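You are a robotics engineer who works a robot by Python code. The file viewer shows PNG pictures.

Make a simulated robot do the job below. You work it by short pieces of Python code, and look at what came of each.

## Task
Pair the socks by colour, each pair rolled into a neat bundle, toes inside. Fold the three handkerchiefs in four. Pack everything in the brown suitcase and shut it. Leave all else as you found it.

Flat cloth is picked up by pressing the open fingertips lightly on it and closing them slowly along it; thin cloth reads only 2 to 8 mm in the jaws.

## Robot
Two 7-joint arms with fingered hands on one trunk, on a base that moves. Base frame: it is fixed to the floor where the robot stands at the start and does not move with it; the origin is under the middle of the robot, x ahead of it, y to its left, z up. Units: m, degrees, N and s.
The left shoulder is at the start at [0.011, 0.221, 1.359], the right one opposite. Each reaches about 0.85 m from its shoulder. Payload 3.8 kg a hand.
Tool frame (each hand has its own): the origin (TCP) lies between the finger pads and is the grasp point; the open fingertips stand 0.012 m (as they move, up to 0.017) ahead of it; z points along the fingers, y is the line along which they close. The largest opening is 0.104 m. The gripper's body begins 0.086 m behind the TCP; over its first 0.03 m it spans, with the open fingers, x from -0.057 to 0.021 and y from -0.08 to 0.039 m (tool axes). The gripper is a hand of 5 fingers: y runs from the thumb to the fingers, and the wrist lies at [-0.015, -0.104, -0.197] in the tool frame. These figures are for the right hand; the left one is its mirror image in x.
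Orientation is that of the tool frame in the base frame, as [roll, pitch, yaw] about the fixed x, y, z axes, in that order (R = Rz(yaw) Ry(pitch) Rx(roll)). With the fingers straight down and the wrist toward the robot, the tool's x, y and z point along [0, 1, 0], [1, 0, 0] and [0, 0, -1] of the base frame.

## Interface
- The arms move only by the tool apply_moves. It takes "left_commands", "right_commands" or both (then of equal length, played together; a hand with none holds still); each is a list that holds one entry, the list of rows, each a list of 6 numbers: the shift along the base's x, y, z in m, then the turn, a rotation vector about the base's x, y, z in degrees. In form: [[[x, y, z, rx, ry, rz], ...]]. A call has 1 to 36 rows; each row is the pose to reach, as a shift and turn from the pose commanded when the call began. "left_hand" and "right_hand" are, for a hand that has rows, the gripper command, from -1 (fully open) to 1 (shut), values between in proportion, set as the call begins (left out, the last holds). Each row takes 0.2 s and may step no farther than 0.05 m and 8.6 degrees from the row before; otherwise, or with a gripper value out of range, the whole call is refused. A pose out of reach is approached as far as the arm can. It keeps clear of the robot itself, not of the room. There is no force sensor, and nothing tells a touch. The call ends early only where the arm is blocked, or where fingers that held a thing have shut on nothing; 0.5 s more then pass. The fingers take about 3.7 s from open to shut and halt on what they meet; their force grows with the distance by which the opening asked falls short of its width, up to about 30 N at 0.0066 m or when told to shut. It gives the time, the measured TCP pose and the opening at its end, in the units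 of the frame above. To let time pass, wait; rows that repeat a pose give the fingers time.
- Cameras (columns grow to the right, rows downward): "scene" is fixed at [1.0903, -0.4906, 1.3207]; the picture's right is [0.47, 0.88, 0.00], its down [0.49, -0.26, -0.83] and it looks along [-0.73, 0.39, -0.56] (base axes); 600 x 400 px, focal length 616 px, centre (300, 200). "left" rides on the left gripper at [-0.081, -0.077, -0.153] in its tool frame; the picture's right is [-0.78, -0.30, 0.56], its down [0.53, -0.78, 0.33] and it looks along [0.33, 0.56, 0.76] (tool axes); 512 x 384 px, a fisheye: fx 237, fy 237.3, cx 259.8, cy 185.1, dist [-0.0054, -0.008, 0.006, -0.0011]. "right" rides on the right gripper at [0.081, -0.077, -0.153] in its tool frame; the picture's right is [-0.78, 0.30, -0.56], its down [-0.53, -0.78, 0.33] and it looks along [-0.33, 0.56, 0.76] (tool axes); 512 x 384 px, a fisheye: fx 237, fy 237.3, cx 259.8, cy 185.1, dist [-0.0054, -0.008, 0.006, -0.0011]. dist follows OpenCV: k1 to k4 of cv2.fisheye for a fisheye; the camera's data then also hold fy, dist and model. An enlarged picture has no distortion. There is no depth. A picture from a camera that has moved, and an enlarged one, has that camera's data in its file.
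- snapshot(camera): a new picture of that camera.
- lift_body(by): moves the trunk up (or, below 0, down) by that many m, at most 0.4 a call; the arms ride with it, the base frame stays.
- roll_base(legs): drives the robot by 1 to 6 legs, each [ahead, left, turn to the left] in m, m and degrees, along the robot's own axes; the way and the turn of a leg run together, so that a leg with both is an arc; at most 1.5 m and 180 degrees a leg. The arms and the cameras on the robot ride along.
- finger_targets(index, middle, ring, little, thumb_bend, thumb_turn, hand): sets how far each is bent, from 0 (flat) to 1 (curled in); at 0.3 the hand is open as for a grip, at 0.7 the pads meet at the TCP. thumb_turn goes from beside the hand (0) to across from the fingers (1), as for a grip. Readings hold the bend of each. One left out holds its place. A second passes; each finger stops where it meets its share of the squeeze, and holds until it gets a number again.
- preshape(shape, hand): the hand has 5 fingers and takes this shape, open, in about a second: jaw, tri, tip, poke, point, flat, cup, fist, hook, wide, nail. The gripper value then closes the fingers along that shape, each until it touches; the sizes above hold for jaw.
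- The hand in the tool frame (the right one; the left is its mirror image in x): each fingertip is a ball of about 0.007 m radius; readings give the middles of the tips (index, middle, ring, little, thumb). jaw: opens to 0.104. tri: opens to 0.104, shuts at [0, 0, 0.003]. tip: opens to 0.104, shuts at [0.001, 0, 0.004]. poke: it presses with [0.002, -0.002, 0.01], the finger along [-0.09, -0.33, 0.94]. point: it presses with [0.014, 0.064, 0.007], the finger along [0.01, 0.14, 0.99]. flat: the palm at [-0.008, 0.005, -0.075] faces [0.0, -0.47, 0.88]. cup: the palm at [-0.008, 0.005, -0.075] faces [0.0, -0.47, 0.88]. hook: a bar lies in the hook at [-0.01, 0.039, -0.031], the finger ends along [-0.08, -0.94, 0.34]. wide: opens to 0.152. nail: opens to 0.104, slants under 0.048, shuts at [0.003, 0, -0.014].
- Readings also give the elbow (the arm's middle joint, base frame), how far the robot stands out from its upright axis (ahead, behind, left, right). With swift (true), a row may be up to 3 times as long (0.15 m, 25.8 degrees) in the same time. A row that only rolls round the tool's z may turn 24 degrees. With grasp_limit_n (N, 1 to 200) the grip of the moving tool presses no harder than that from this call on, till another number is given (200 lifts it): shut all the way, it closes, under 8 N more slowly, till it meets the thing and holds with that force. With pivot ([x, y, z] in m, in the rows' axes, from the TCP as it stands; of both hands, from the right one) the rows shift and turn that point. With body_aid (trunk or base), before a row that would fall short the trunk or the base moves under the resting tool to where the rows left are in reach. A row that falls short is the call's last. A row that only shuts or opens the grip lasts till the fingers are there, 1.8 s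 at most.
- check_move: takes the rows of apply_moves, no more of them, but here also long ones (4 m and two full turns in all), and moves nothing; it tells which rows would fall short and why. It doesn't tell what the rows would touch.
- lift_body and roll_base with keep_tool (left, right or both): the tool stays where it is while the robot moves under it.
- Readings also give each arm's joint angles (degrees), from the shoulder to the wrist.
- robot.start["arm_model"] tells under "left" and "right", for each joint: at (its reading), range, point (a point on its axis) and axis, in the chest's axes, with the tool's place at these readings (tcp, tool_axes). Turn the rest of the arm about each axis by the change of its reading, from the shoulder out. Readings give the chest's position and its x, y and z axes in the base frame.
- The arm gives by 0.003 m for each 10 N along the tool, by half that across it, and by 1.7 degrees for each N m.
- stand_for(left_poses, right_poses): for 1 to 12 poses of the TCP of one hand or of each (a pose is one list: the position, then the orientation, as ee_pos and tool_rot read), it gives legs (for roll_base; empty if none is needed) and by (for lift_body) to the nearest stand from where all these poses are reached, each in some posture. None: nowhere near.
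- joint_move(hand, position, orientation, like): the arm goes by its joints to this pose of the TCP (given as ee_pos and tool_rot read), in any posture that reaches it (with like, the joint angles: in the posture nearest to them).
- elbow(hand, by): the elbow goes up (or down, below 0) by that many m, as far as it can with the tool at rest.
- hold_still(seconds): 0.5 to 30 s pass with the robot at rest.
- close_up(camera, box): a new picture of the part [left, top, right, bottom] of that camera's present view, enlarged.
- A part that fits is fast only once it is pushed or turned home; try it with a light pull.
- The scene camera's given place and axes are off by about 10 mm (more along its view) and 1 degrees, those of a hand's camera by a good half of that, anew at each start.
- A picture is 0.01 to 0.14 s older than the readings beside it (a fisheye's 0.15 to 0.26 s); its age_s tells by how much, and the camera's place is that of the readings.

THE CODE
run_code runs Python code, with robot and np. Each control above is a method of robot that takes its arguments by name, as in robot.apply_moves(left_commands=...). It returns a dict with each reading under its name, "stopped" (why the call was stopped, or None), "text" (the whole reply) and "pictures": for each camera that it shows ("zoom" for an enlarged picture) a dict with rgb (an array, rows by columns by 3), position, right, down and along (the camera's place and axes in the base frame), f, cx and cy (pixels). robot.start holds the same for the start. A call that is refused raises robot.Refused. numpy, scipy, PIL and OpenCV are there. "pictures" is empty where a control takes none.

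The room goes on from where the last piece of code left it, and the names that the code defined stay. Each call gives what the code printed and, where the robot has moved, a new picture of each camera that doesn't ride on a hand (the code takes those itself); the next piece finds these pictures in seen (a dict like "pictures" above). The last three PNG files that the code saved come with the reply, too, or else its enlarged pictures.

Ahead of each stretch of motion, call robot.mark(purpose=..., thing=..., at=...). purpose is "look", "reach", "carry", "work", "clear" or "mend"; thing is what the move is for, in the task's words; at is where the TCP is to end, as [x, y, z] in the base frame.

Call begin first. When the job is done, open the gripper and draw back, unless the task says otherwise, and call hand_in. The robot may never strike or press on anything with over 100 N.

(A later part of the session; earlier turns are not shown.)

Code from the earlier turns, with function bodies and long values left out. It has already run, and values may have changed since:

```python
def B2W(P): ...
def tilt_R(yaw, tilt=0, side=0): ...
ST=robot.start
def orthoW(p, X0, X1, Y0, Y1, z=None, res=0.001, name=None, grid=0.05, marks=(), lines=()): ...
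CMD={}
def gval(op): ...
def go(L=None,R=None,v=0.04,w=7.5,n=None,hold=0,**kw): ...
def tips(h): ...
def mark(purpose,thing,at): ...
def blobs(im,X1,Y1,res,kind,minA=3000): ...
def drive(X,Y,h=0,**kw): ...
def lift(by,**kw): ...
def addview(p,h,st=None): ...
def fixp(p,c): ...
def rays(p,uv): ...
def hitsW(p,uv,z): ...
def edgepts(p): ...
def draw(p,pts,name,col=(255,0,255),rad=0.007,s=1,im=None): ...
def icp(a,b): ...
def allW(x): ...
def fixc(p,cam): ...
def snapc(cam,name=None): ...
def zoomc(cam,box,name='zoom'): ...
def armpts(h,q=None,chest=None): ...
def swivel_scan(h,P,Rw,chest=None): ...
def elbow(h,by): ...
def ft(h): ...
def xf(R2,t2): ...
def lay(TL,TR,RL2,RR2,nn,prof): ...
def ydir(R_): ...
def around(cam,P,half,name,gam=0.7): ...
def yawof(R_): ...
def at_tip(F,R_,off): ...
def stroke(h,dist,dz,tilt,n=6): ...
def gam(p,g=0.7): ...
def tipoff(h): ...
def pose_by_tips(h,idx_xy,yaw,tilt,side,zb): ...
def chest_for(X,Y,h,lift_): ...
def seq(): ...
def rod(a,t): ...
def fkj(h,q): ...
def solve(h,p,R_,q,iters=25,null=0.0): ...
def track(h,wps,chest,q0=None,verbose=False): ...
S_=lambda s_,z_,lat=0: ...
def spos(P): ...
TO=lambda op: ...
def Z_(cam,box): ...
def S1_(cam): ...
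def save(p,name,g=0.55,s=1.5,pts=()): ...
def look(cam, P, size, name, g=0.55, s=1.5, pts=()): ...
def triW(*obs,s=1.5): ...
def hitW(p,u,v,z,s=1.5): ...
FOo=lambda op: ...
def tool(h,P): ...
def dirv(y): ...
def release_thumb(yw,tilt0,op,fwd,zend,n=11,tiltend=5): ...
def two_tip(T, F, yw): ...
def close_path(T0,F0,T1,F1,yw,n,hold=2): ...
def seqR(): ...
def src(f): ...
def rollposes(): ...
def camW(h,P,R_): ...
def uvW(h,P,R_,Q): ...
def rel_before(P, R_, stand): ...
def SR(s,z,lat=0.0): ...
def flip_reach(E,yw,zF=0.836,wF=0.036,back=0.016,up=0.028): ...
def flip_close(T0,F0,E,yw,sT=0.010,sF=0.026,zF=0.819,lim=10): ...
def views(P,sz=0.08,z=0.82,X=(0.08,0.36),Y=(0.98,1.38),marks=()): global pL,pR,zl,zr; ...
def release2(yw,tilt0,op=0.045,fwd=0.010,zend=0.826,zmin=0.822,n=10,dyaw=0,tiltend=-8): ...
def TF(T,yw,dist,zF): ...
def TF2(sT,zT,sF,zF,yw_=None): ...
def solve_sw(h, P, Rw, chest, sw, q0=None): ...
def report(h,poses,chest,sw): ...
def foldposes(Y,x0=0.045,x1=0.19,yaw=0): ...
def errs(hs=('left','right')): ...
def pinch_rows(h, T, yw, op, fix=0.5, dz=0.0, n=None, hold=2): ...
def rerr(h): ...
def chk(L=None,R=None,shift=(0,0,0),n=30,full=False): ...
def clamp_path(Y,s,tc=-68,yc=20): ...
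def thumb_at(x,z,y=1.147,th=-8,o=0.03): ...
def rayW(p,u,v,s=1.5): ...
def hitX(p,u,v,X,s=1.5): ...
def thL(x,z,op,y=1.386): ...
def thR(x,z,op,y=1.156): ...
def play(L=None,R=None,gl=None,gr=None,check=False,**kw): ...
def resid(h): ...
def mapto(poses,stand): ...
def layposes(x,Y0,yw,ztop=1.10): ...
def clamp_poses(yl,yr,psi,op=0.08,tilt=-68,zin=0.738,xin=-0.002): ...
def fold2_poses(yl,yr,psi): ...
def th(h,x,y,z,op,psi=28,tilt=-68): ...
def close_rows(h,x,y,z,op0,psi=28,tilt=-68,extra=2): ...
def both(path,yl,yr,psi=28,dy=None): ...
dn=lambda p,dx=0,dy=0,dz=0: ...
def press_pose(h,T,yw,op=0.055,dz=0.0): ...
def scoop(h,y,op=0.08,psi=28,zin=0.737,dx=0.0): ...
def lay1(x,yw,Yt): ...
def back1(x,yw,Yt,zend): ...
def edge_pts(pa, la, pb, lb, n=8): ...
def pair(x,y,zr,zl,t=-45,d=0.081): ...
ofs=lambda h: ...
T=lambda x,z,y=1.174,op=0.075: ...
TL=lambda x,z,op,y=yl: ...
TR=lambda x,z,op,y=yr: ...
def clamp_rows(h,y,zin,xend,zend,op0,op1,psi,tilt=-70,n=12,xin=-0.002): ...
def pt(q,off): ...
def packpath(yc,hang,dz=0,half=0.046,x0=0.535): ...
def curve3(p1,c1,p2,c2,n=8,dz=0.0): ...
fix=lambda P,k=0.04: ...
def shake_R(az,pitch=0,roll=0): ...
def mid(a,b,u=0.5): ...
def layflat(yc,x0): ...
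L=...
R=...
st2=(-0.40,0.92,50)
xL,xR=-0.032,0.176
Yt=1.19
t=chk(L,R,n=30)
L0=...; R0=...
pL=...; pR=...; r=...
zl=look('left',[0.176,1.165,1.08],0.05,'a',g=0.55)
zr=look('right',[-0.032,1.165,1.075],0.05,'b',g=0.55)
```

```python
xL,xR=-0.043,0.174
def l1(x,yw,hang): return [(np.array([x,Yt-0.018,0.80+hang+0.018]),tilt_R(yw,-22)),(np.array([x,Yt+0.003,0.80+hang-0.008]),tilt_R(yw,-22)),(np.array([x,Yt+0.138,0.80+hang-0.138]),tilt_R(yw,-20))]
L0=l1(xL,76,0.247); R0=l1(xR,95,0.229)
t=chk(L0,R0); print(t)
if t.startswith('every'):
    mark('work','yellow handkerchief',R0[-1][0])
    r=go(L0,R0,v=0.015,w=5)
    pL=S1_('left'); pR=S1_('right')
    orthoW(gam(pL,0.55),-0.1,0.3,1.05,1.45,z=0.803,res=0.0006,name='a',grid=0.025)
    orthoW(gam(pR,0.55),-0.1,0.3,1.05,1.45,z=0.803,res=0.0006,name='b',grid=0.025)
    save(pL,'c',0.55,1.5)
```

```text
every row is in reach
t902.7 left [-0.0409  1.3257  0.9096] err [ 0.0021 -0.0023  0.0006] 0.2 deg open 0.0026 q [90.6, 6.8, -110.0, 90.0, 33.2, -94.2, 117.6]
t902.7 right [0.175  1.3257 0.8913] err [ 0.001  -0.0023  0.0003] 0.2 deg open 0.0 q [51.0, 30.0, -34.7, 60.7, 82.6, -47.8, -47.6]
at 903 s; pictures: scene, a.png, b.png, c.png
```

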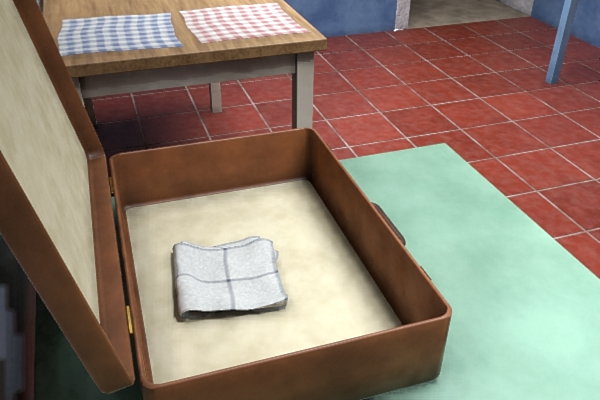

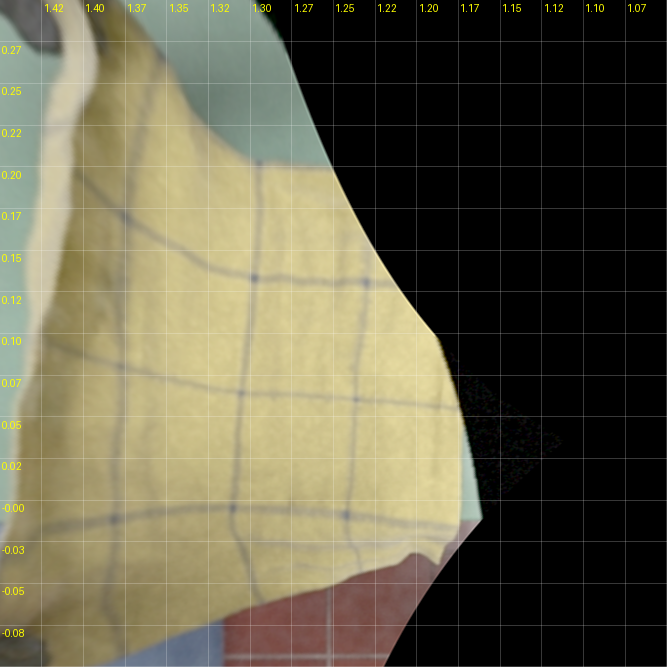

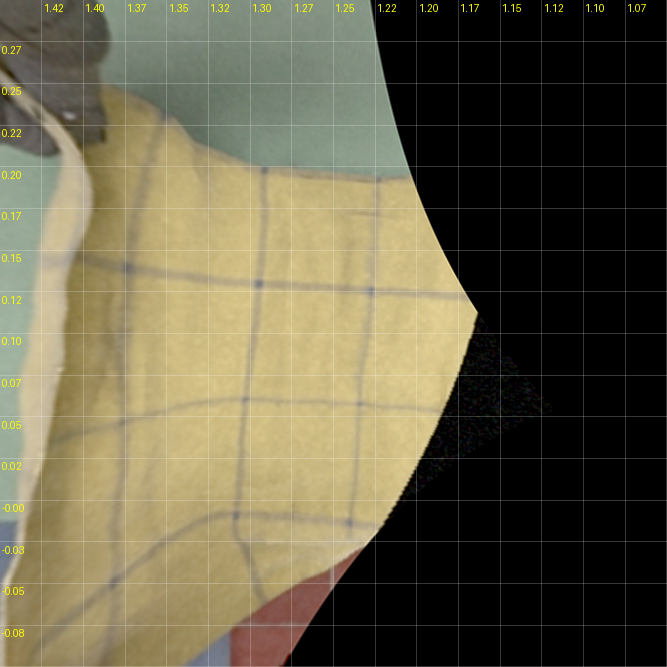

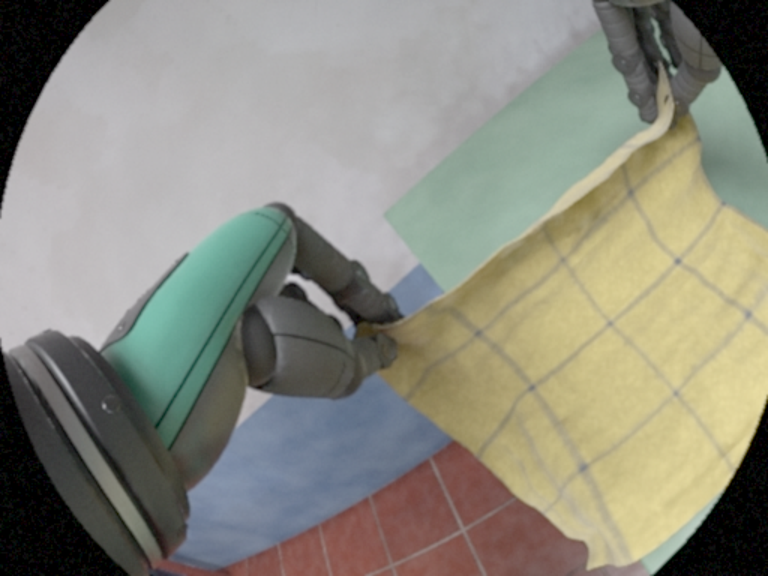

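```python
L=[(np.array([-0.047,1.272,0.893]),tilt_R(76,-27)),(np.array([-0.054,1.232,0.858]),tilt_R(76,-33)),(np.array([-0.058,1.210,0.820]),tilt_R(76,-38))]
R=[(np.array([0.170,1.262,0.884]),tilt_R(93,-27)),(np.array([0.164,1.224,0.858]),tilt_R(92,-33)),(np.array([0.161,1.204,0.830]),tilt_R(92,-35))]
t=chk(L,R); print(t)
if t.startswith('every'):
    mark('work','yellow handkerchief',R[-1][0])
    r=go(L,R,v=0.015,w=5)
    zl=look('left',[0.06,1.20,0.815],0.11,'a',g=0.5); zr=look('right',[0.05,1.20,0.815],0.11,'b',g=0.5)
    orthoW(gam(S1_('right'),0.55),-0.1,0.3,1.05,1.45,z=0.803,res=0.0006,name='c',grid=0.025)
```

```text
every row is in reach
t905.6 left [-0.0563  1.2081  0.8205] err [ 0.0017 -0.0019  0.0005] 0.2 deg open 0.0026 q [59.0, -8.0, -109.5, 77.1, -6.7, -113.7, 118.6]
t905.6 right [0.1617 1.2021 0.8296] err [ 0.0007 -0.0019 -0.0004] 0.1 deg open 0.0 q [15.6, 39.1, -13.8, 80.1, 107.9, -38.0, -75.1]
at 906 s; pictures: scene, a.png, b.png, c.png
```

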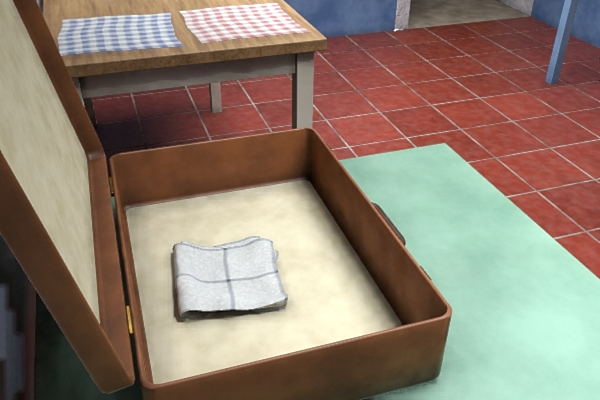

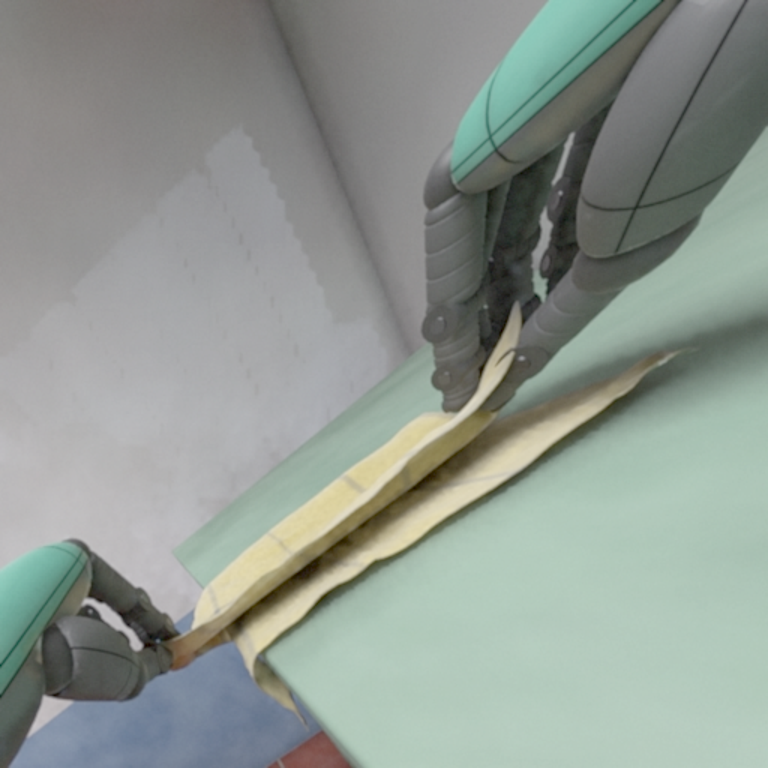

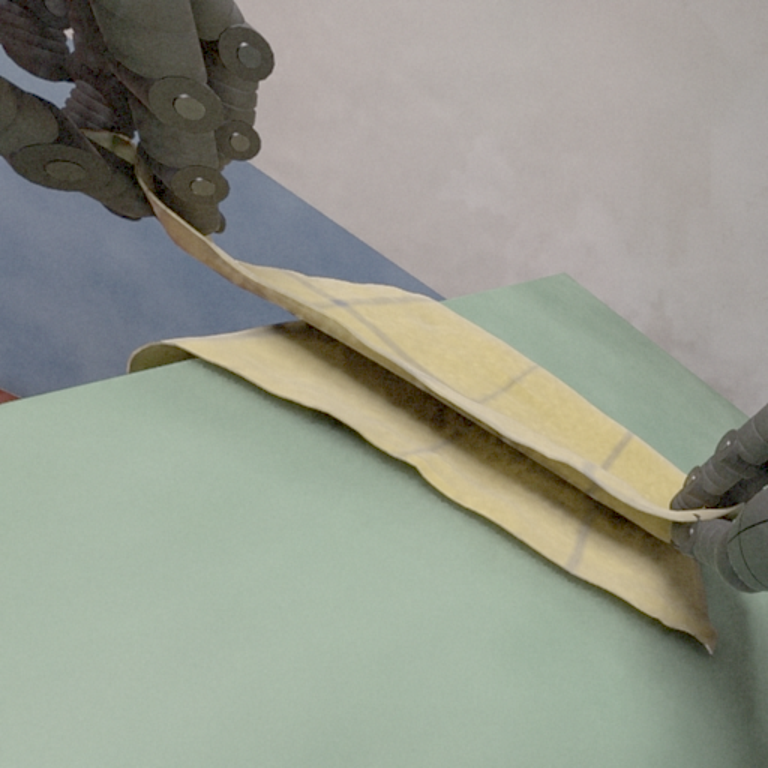

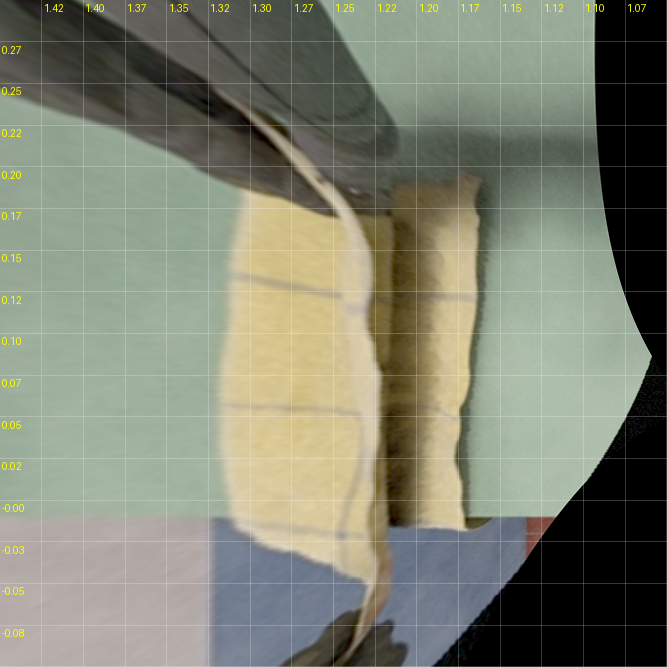

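```python
print('held',curve3(zr,[(235,265),(330,320),(430,382),(530,440),(600,490),(660,516),(735,510)],zl,[(200,628),(250,592),(330,527),(400,465),(450,425),(490,385),(518,305)],8))
print('free',curve3(zr,[(190,352),(260,388),(330,415),(410,462),(480,515),(570,570),(660,622),(712,652)],zl,[(255,660),(300,622),(340,585),(420,540),(520,470),(600,410),(660,365),(692,350)],8))
```

```text
held [[-0.0268  1.1974  0.8209  0.0002  1.    ]
 [-0.0091  1.2048  0.817   0.      6.    ]
 [ 0.0157  1.2055  0.8167  0.0002 13.    ]
 [ 0.0447  1.201   0.8196  0.0002 22.    ]
 [ 0.0752  1.1943  0.8245  0.     33.    ]
 [ 0.1032  1.1682  0.8386  0.     52.    ]
 [ 0.1343  1.1728  0.8394  0.0012 64.    ]
 [ 0.1657  1.185   0.8531  0.0004 76.    ]]
free [[-0.0166  1.1773  0.7964  0.0024  0.    ]
 [-0.004   1.1939  0.7844  0.0002  3.    ]
 [ 0.0157  1.2124  0.7726  0.0002  7.    ]
 [ 0.0555  1.1816  0.7968  0.0002 20.    ]
 [ 0.0866  1.1742  0.7974  0.     31.    ]
 [ 0.1186  1.1675  0.8011  0.0002 44.    ]
 [ 0.1486  1.1558  0.8101  0.0002 62.    ]
 [ 0.1883  1.1569  0.807   0.     79.    ]]
at 906 s; pictures: none, as the robot has not moved
```

```python
L=[(np.array([-0.059,1.196,0.814]),tilt_R(76,-40))]; R=[(np.array([0.161,1.199,0.828]),tilt_R(92,-38))]
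L2=[(np.array([-0.092,1.188,0.814]),tilt_R(74,-35)),(np.array([-0.11,1.178,0.84]),tilt_R(70,-28))]
R2=[(np.array([0.207,1.186,0.829]),tilt_R(93,-31)),(np.array([0.225,1.175,0.86]),tilt_R(93,-24))]
t=chk(L+L2,R+R2); print(t)
if t.startswith('every'):
    r=go(L,R,v=0.008,w=3)
    mark('clear','yellow handkerchief',R2[-1][0])
    r=play([CMD['left']]*2,[CMD['right']]*2,gl=gval(0.024),gr=gval(0.024))
    r=go(L2,R2,v=0.012,w=5)
    pL=S1_('left'); pR=S1_('right')
    save(pL,'a',0.5,1.5); save(pR,'b',0.5,1.5)
    orthoW(gam(pR,0.5),-0.1,0.3,1.05,1.45,z=0.805,res=0.0006,name='c',grid=0.025)
```

```text
every row is in reach
t906.5 left [-0.0571  1.1944  0.8147] err [ 0.0019 -0.0016  0.0007] 0.2 deg open 0.0026 q [54.9, -9.9, -108.9, 73.9, -12.4, -114.6, 117.0]
t906.5 right [0.1613 1.1974 0.8272] err [ 0.0003 -0.0016 -0.0008] 0.1 deg open 0.0 q [13.6, 36.8, -10.4, 79.0, 111.5, -39.8, -81.3]
t908.2 left [-0.0575  1.1945  0.8146] err [ 0.0015 -0.0015  0.0006] 0.4 deg open 0.0244 q [54.9, -9.8, -108.9, 74.0, -12.4, -114.7, 117.0]
t908.2 right [0.161  1.1975 0.8287] err [-0.     -0.0015  0.0007] 0.2 deg open 0.0244 q [13.5, 36.9, -10.3, 79.3, 111.4, -39.6, -81.0]
t910.6 left [-0.1082  1.1763  0.8403] err [ 0.0018 -0.0017  0.0003] 0.5 deg open 0.0244 q [49.0, 5.5, -98.0, 101.3, -18.7, -115.1, 103.8]
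t910.6 right [0.2254 1.1734 0.8604] err [ 0.0004 -0.0016  0.0004] 0.2 deg open 0.0244 q [28.2, 47.3, -19.6, 73.3, 101.8, -47.9, -63.3]
at 911 s; pictures: scene, a.png, b.png, c.png
```

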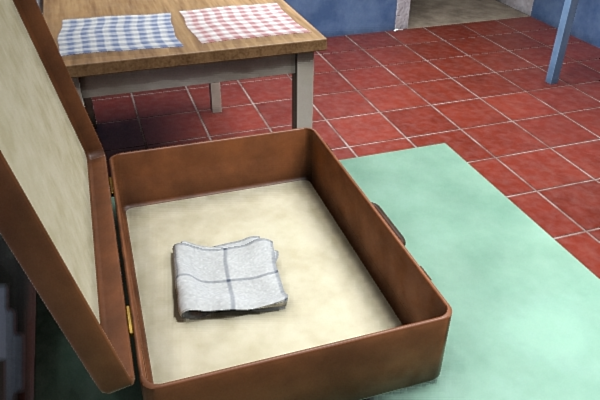

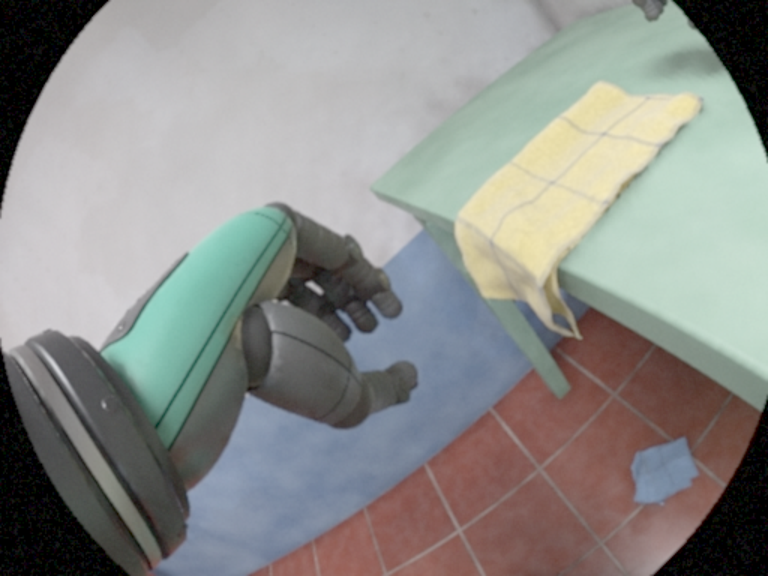

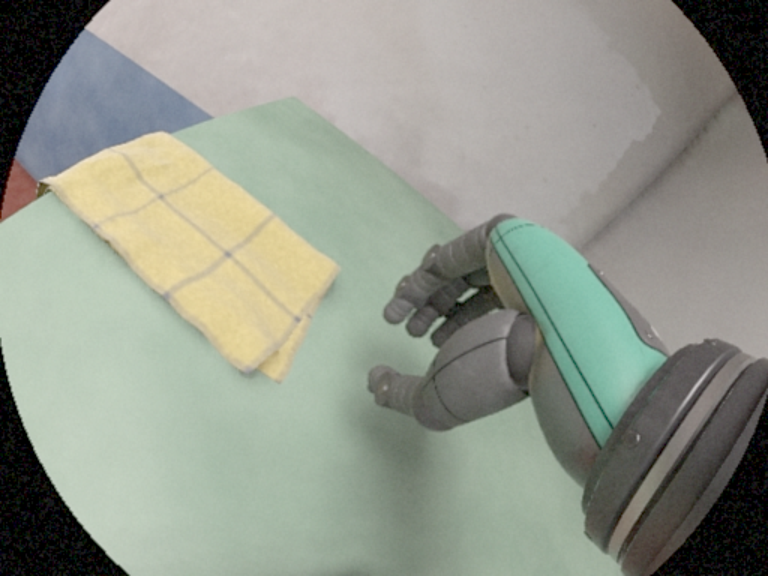

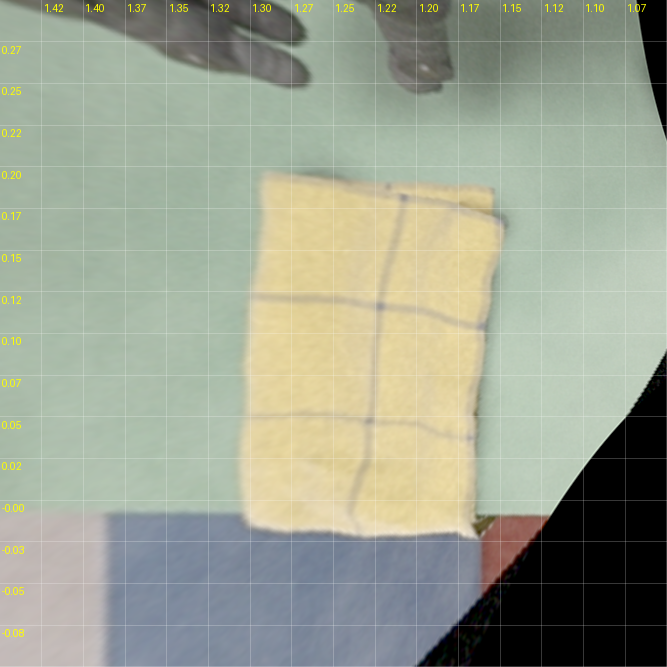

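```python
stand=(-0.49,1.20,0)
preL=[(np.array([-0.085,1.295,0.865]),tilt_R(-24,-56))]; preR=[(np.array([-0.085,1.175,0.865]),tilt_R(30,-56))]
upL=[(np.array([-0.13,1.20,0.865]),tilt_R(62,-30))]; upR=[(np.array([0.19,1.17,0.905]),tilt_R(90,-22))]
L=upL+mapto(preL,stand); R=upR+mapto(preR,stand)
t=chk(L,R); print(t)
if t.startswith('every'):
    mark('reach','yellow handkerchief',preR[0][0])
    r=go(L,R,v=0.035,w=7,gl=gval(0.085),gr=gval(0.085))
    print(B2W(ST['left_elbow']),B2W(ST['right_elbow']),ST['stands out'])
    if not r.get('stopped') and ST['stands out'][2]<0.545:
        r=drive(*stand); print(r.get('stopped'))
    zl=look('left',[-0.02,1.235,0.76],0.10,'a',g=0.5); zr=look('right',[-0.02,1.235,0.76],0.10,'b',g=0.5)
```

```text
every row is in reach
t913.6 left [-0.2149  1.2905  0.8652] err [ 0.0015 -0.0017  0.0002] 0.4 deg open 0.085 q [64.2, 56.3, -124.6, 120.1, -72.9, -71.4, 129.1]
t913.6 right [-0.1233  1.215   0.8659] err [-0.0002 -0.0019  0.0009] 0.1 deg open 0.0867 q [-19.0, 24.5, -27.8, 117.6, 39.8, 9.1, -31.3]
[-0.6303  1.3427  1.0999] [-0.1707  0.6707  0.9479] [0.45, 0.35, 0.53, 0.4]
base [-0.4901  1.2032  0.4   ]
t916.2 left [-0.0875  1.302   0.865 ] err [0. 0. 0.] 0.0 deg open 0.085 q [64.2, 56.3, -124.5, 120.1, -72.8, -71.4, 129.0]
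t916.2 right [-0.0875  1.1835  0.8654] err [0. 0. 0.] 0.0 deg open 0.0867 q [-18.9, 24.6, -27.9, 117.5, 39.9, 9.3, -31.1]
None
at 916 s; pictures: scene, a.png, b.png
```

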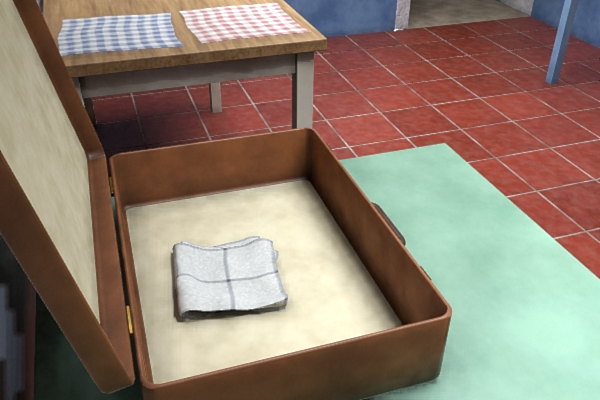

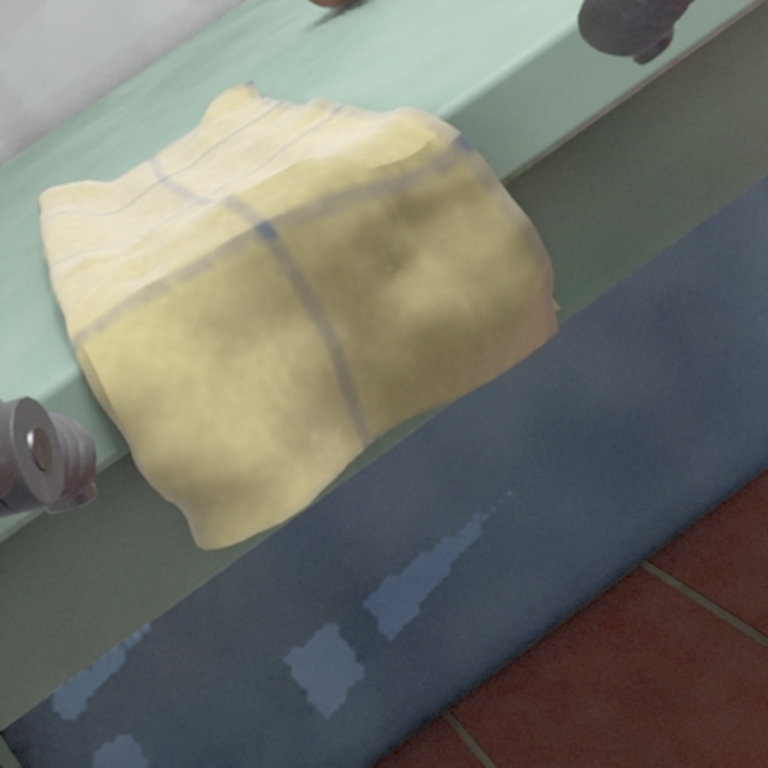

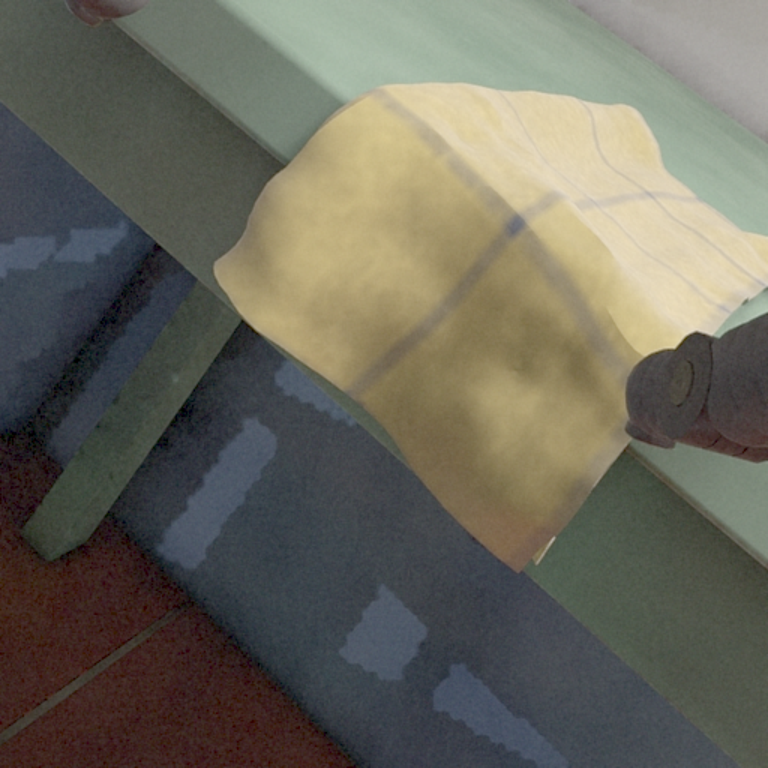

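```python
for nm,a,b in [('crease corner',(200,547),(215,267)),('open corner',(558,330),(520,573)),('under corner',(559,308),(536,564)),('mid',(371,444),(352,396)),('cross',(265,231),(515,227)),('crease top',(78,343),(380,90))]:
    print(nm,triW((zl,*a),(zr,*b)))
```

```text
crease corner (array([-0.0255,  1.3041,  0.7363]), array([0.0004, 0.0004]))
open corner (array([-0.0175,  1.1752,  0.7215]), array([0.0006, 0.0006]))
under corner (array([-0.0211,  1.1728,  0.7289]), array([0.0005, 0.0005]))
mid (array([-0.0235,  1.2452,  0.7314]), array([0.0009, 0.0009]))
cross (array([-0.0181,  1.2342,  0.7988]), array([0.0007, 0.0007]))
crease top (array([-0.009 ,  1.3008,  0.8022]), array([0.0021, 0.0021]))
at 916 s; pictures: none, as the robot has not moved
```

```python
yl,yr=1.283,1.197
aL,sL,cL=clamp_rows('left',yl,0.713,-0.053,0.788,0.085,0.066,26,n=14,xin=0.0); aR,sR,cR=clamp_rows('right',yr,0.702,-0.059,0.786,0.085,0.066,28,n=14,xin=0.002)
t=chk(aL+sL+cL,aR+sR+cR,n=36); print(t)
if t.startswith('every'):
    mark('reach','yellow handkerchief',sR[-1][0])
    r=go(aL,aR,v=0.022,w=5)
    if max(resid('left')[0],resid('right')[0])<0.004:
        r=play(sL,sR,gl=gval(0.066),gr=gval(0.066))
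    zl=look('left',[-0.055,1.20,0.795],0.055,'a',g=0.5); zr=look('right',[-0.05,1.275,0.795],0.06,'b',g=0.5); z3=look('right',[-0.055,1.20,0.795],0.05,'c',g=0.5)
```

```text
every row is in reach
t918.6 left [0.0117 1.2759 0.7625] err [-0.0013 -0.0008  0.001 ] 0.4 deg open 0.0861 q [50.9, 27.1, -118.5, 65.6, -83.6, -80.1, 157.9]
t918.6 right [0.0137 1.2039 0.7558] err [-0.0011  0.0001  0.0053] 0.8 deg open 0.085 q [13.9, 12.6, -46.8, 58.5, 28.5, 51.3, -9.0]
at 919 s; pictures: scene, a.png, b.png, c.png
```

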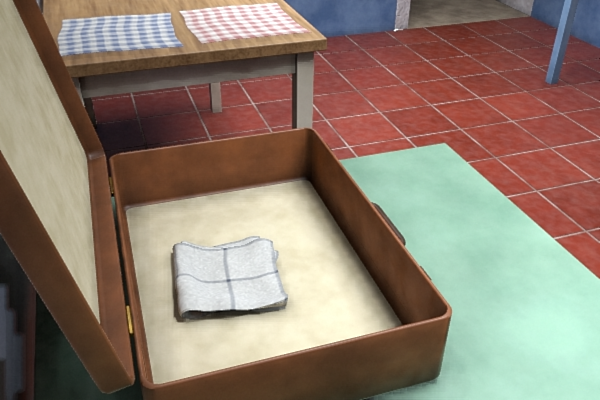

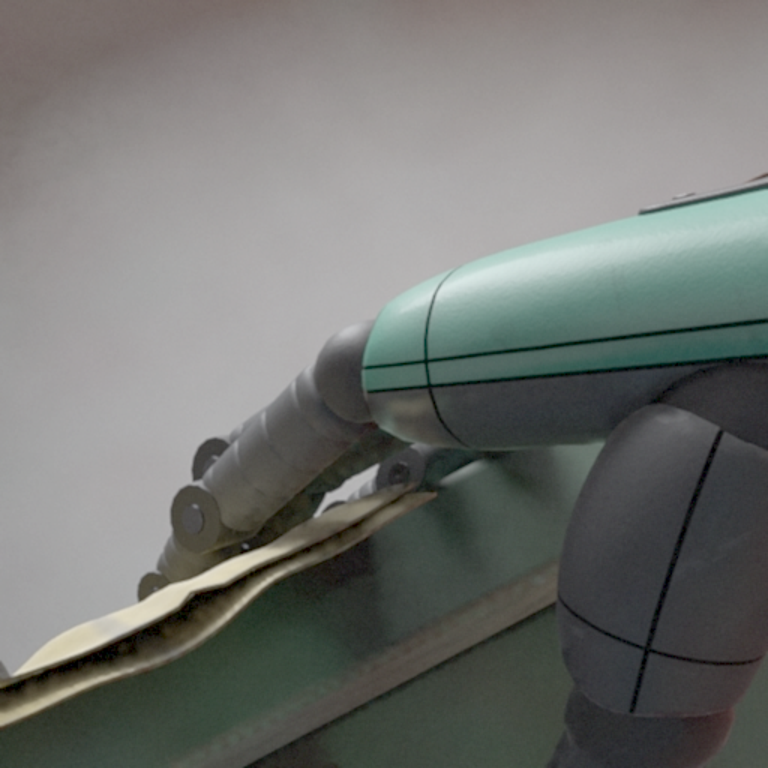

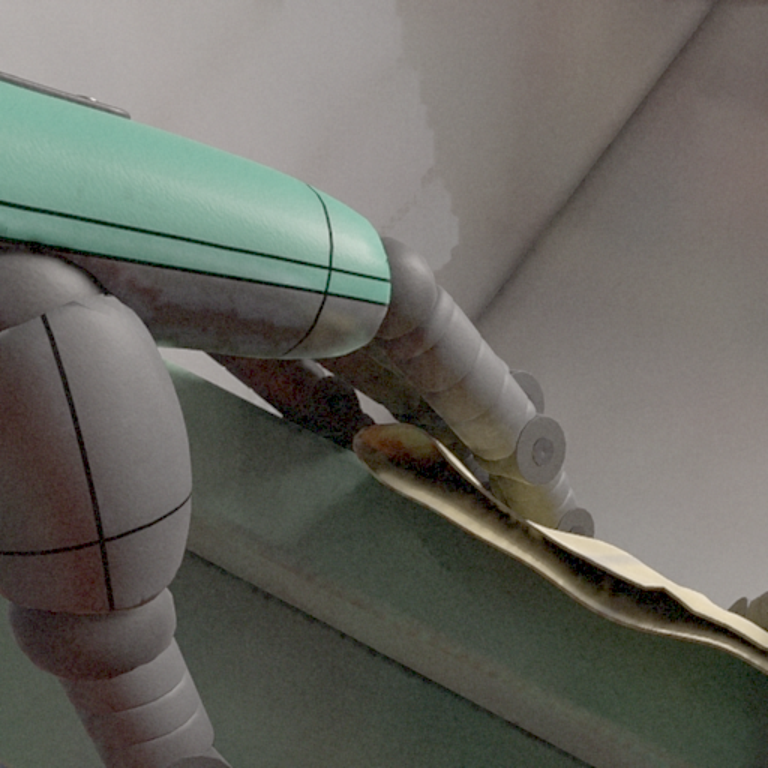

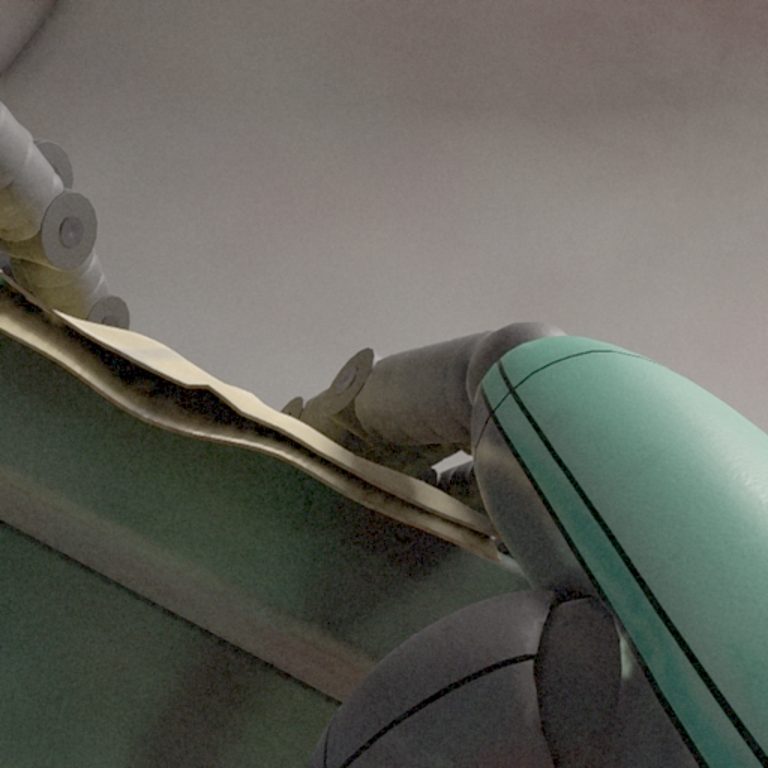

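```python
errs(); print(tips('left').round(3),tips('right').round(3),ST['left_bend'],ST['right_bend'])
print('open corner',triW((zl,437,495),(z3,500,553)))
print(B2W(zl['position']),B2W(zr['position']))
print('crease corner',[hitX(zr,357,445,x) for x in (-0.02,-0.03,-0.04)])
z4=look('left',[-0.025,1.25,0.80],0.05,'a',g=0.5); z5=look('right',[-0.025,1.235,0.80],0.06,'b',g=0.5)
```

```text
left z cmd 0.7615 meas 0.7625 tips z [0.8086 0.8092 0.8091 0.8153 0.7142] tool [[-0.0058, 0.0502, 0.0035], [0.0092, 0.0512, 0.0045], [0.0002, -0.0504, 0.0024]]
right z cmd 0.7505 meas 0.7558 tips z [0.803  0.8026 0.8025 0.8076 0.7067] tool [[0.0065, 0.051, 0.0028], [-0.0105, 0.0508, 0.0037], [0.0001, -0.0509, 0.0031]]
[[ 0.027  1.262  0.809]
 [ 0.035  1.275  0.809]
 [ 0.039  1.294  0.809]
 [ 0.033  1.313  0.815]
 [-0.001  1.283  0.714]] [[0.028 1.219 0.803]
 [0.036 1.204 0.803]
 [0.041 1.188 0.803]
 [0.035 1.166 0.808]
 [0.001 1.197 0.707]] [0.37, 0.37, 0.38, 0.38, 0.37, 0.98] [0.37, 0.36, 0.37, 0.37, 0.37, 0.98]
open corner (array([-0.0285,  1.1709,  0.7897]), array([0.0025, 0.0025]))
[-0.1735  1.2797  0.7395] [-0.1765  1.1963  0.7364]
crease corner [array([-0.02  ,  1.3049,  0.7982]), array([-0.03  ,  1.298 ,  0.7942]), array([-0.04  ,  1.2911,  0.7903])]
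at 919 s; pictures: a.png, b.png
```

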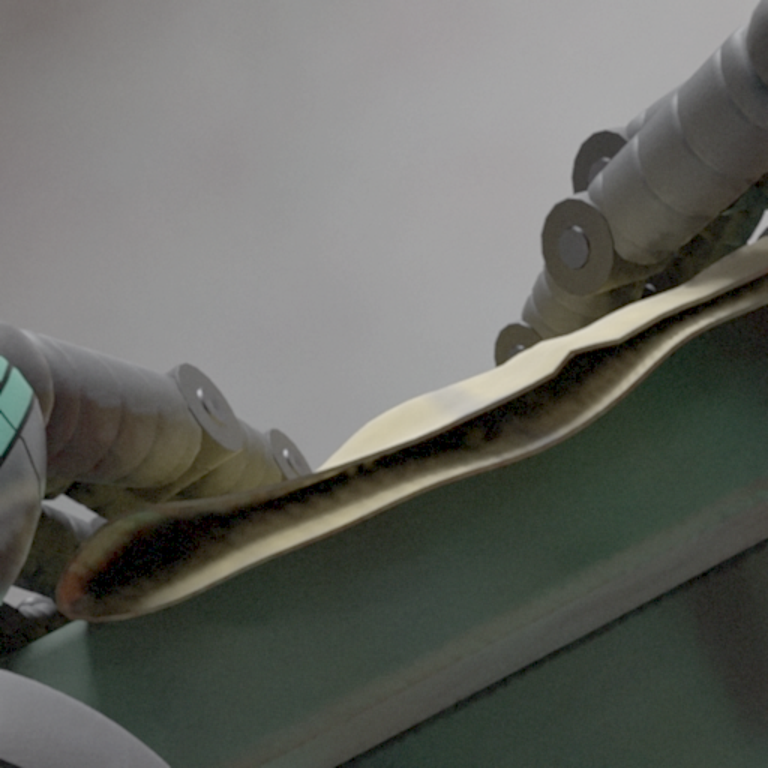

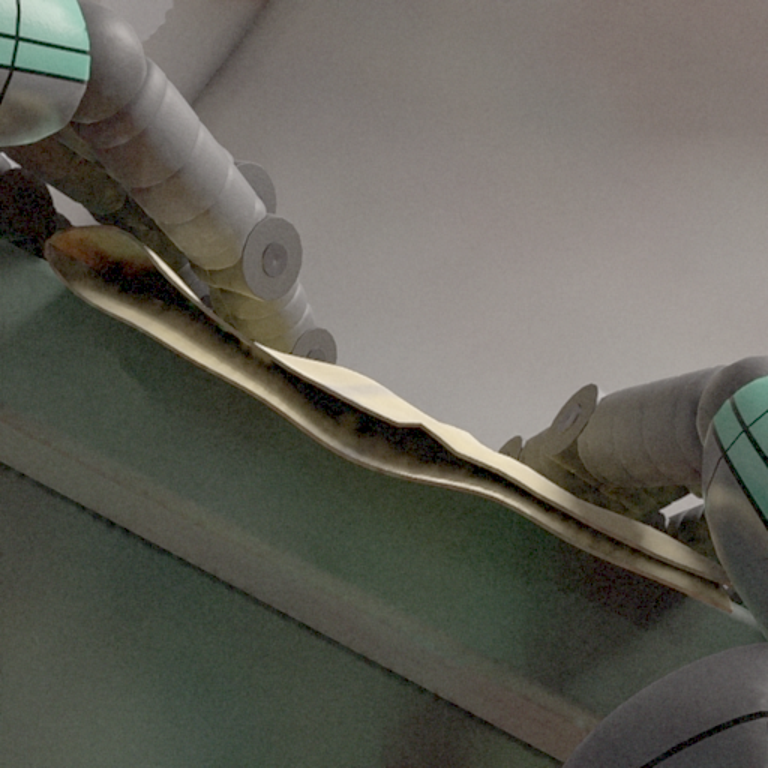

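```python
L=[dn(CMD['left'],-0.003,0,-0.0005),dn(CMD['left'],-0.039,0,-0.0005)]; R=[dn(CMD['right'],-0.003,0,0.004),dn(CMD['right'],-0.037,0,0.004)]
mark('mend','yellow handkerchief',R[-1][0])
r=go(L,R,v=0.008,w=5); errs()
z4=look('left',[-0.04,1.22,0.785],0.06,'a',g=0.5); z5=look('right',[-0.04,1.255,0.785],0.06,'b',g=0.5)
```

```text
t920.2 left [-0.0263  1.2763  0.7632] err [-0.0003 -0.0004  0.0022] 0.4 deg open 0.0853 q [50.3, 30.1, -120.8, 73.1, -83.7, -83.8, 153.2]
t920.2 right [-0.0214  1.2036  0.7576] err [ 0.0009 -0.0002  0.0031] 0.6 deg open 0.085 q [7.5, 15.4, -45.8, 66.9, 28.8, 50.1, -12.1]
left z cmd 0.7610 meas 0.7632 tips z [0.8093 0.8088 0.8098 0.816  0.7149] tool [[-0.0058, 0.0502, 0.0035], [0.0111, 0.0499, 0.0041], [0.0002, -0.0504, 0.0024]]
right z cmd 0.7545 meas 0.7576 tips z [0.8019 0.8041 0.8047 0.8091 0.7086] tool [[0.0067, 0.0485, 0.0044], [-0.0107, 0.0506, 0.0034], [0.0001, -0.0509, 0.0031]]
at 921 s; pictures: scene, a.png, b.png
```

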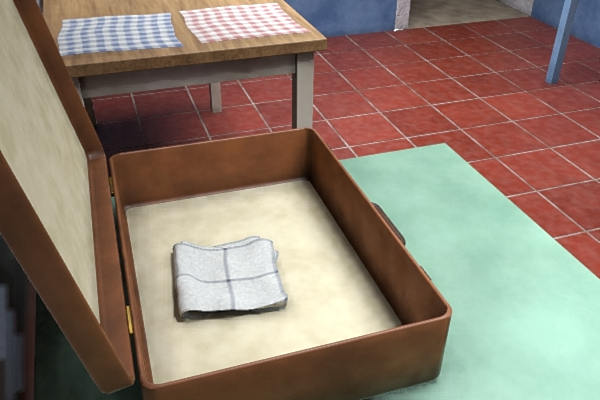

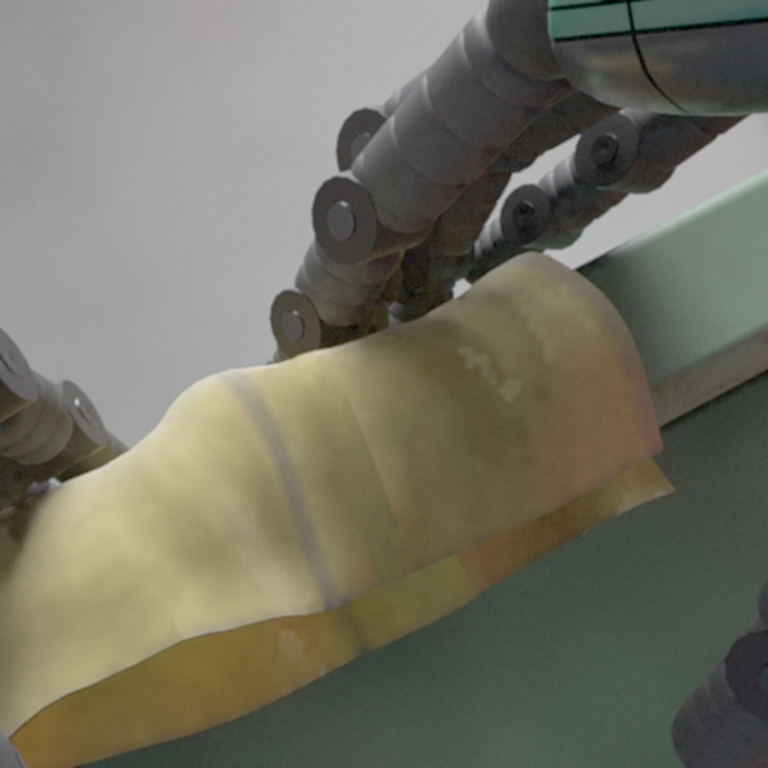

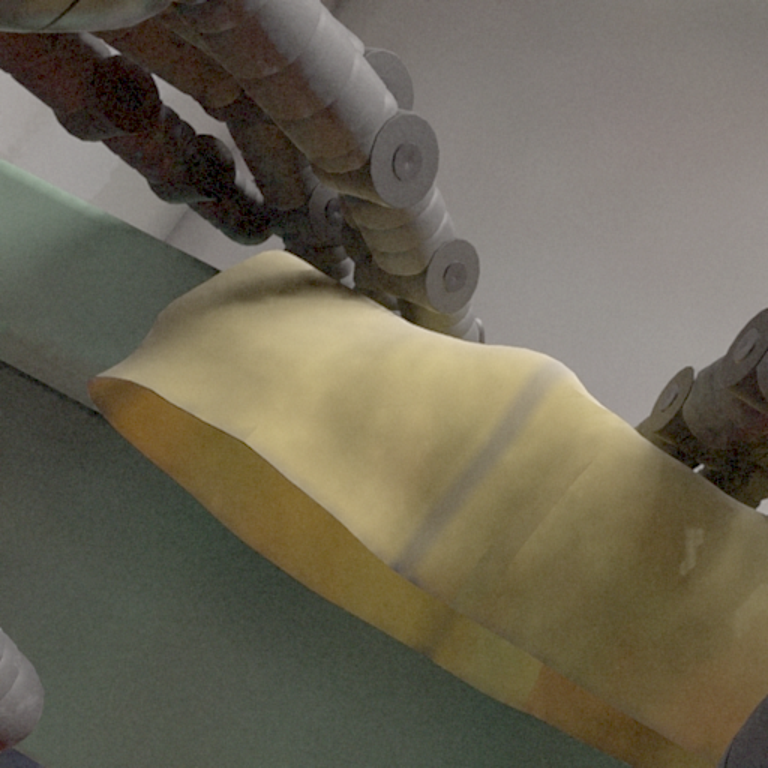

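```python
print('top mid',triW((z4,338,605),(z5,397,571)),'under mid',triW((z4,368,652),(z5,428,657)))
print('under corner',hitX(z4,676,490,-0.02),'crease',hitX(z5,90,385,-0.035))
yl,yr=1.280,1.195
aL,sL,cL=clamp_rows('left',yl,0.734,-0.035,0.791,0.085,0.066,26); aR,sR,cR=clamp_rows('right',yr,0.732,-0.036,0.790,0.085,0.066,28)
L=[th('left',-0.038,1.283,0.730,0.085,26,-70),aL[-1]]; R=[th('right',-0.036,1.197,0.728,0.085,28,-70),aR[-1]]
t=chk(L+sL+cL,R+sR+cR,n=36); print(t)
if t.startswith('every'):
    mark('reach','yellow handkerchief',sR[-1][0])
    r=go(L,R,v=0.015,w=5)
    if max(resid('left')[0],resid('right')[0])<0.004:
        r=play(sL,sR,gl=gval(0.066),gr=gval(0.066))
    zl=look('left',[-0.04,1.20,0.795],0.055,'a',g=0.5); zr=look('right',[-0.04,1.275,0.795],0.06,'b',g=0.5); z3=look('right',[-0.04,1.20,0.795],0.05,'c',g=0.5)
```

```text
top mid (array([-0.0328,  1.2416,  0.7587]), array([0.0011, 0.0011])) under mid (array([-0.0046,  1.2352,  0.7507]), array([0.0009, 0.0009]))
under corner [-0.02    1.174   0.7482] crease [-0.035   1.3045  0.7632]
every row is in reach
t922.6 left [0.01   1.2728 0.7834] err [-0.001  -0.0009  0.0009] 0.2 deg open 0.0861 q [53.6, 30.3, -118.8, 73.3, -82.7, -79.3, 154.1]
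t922.6 right [0.0105 1.2014 0.7815] err [-0.0003 -0.0004  0.001 ] 0.2 deg open 0.0861 q [10.6, 16.6, -45.4, 69.8, 31.2, 44.9, -12.3]
t926.0 left [-0.0258  1.2746  0.8307] err [-0.0009 -0.0005  0.0001] 0.2 deg open 0.0667 q [57.6, 39.4, -120.2, 91.9, -82.7, -79.7, 144.8]
t926.0 right [-0.0266  1.1987  0.8295] err [-0.0005 -0.0015 -0.0001] 0.2 deg open 0.0673 q [0.5, 21.7, -40.9, 89.3, 33.2, 36.8, -18.8]
at 926 s; pictures: scene, a.png, b.png, c.png
```

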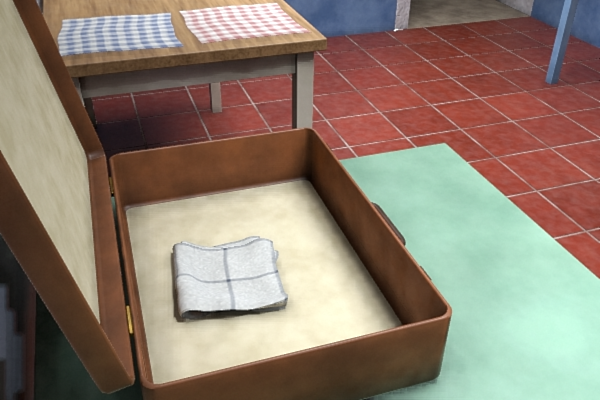

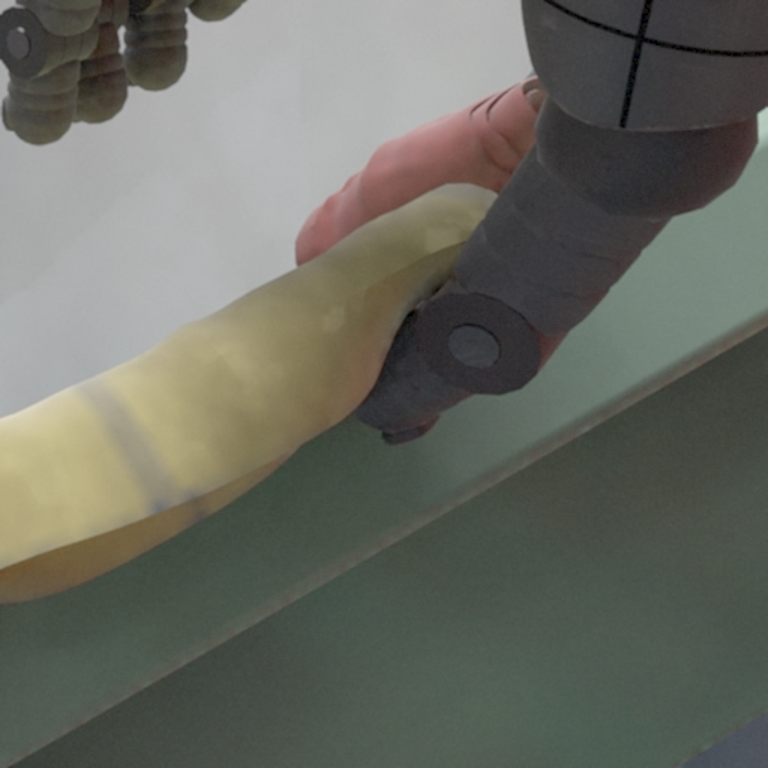

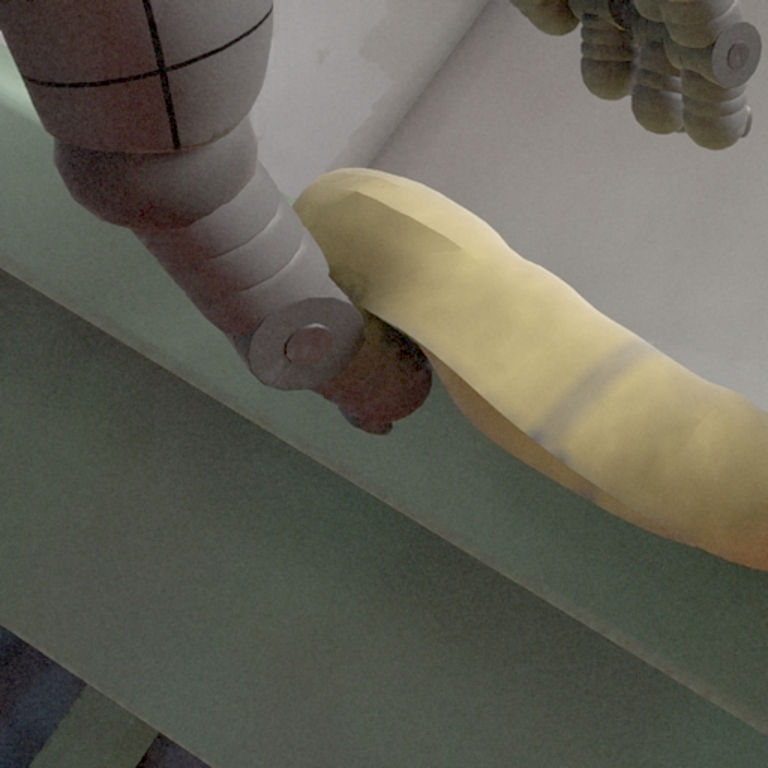

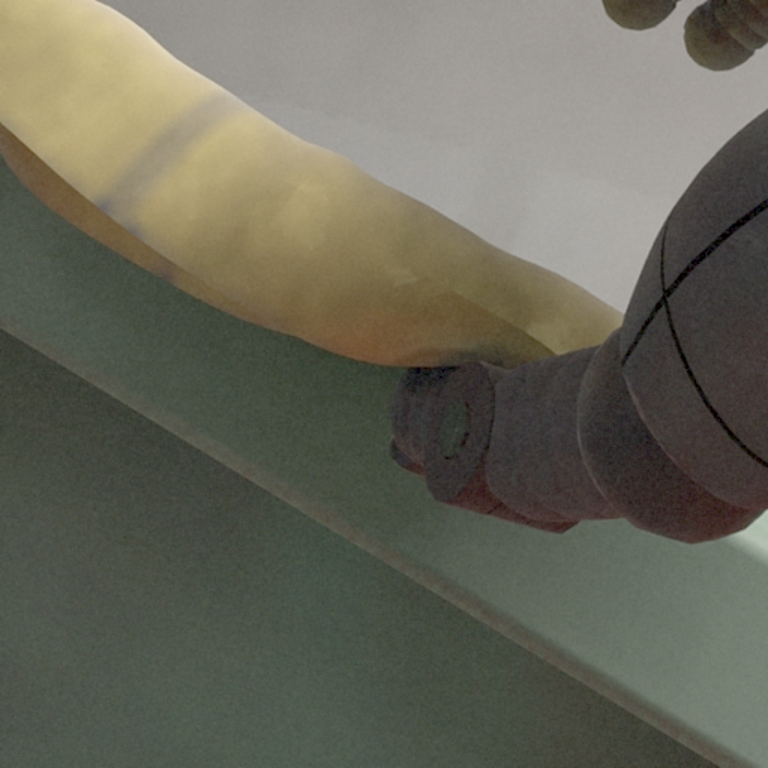

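```python
print('top mid',triW((zl,163,507),(zr,538,439)),'under mid',triW((zl,200,518),(zr,592,498)))
print(tips('left')[4],tips('right')[4])
z4=look('left',[-0.04,1.205,0.80],0.028,'a',g=0.38); z5=look('right',[-0.04,1.275,0.80],0.028,'b',g=0.38); z6=look('left',[-0.04,1.275,0.80],0.035,'c',g=0.38)
```

```text
top mid (array([-0.0585,  1.2432,  0.7946]), array([0.0011, 0.0011])) under mid (array([-0.0418,  1.2352,  0.789 ]), array([0.0011, 0.0011]))
[-0.0354  1.2799  0.7914] [-0.0364  1.1931  0.7886]
at 926 s; pictures: a.png, b.png, c.png
```

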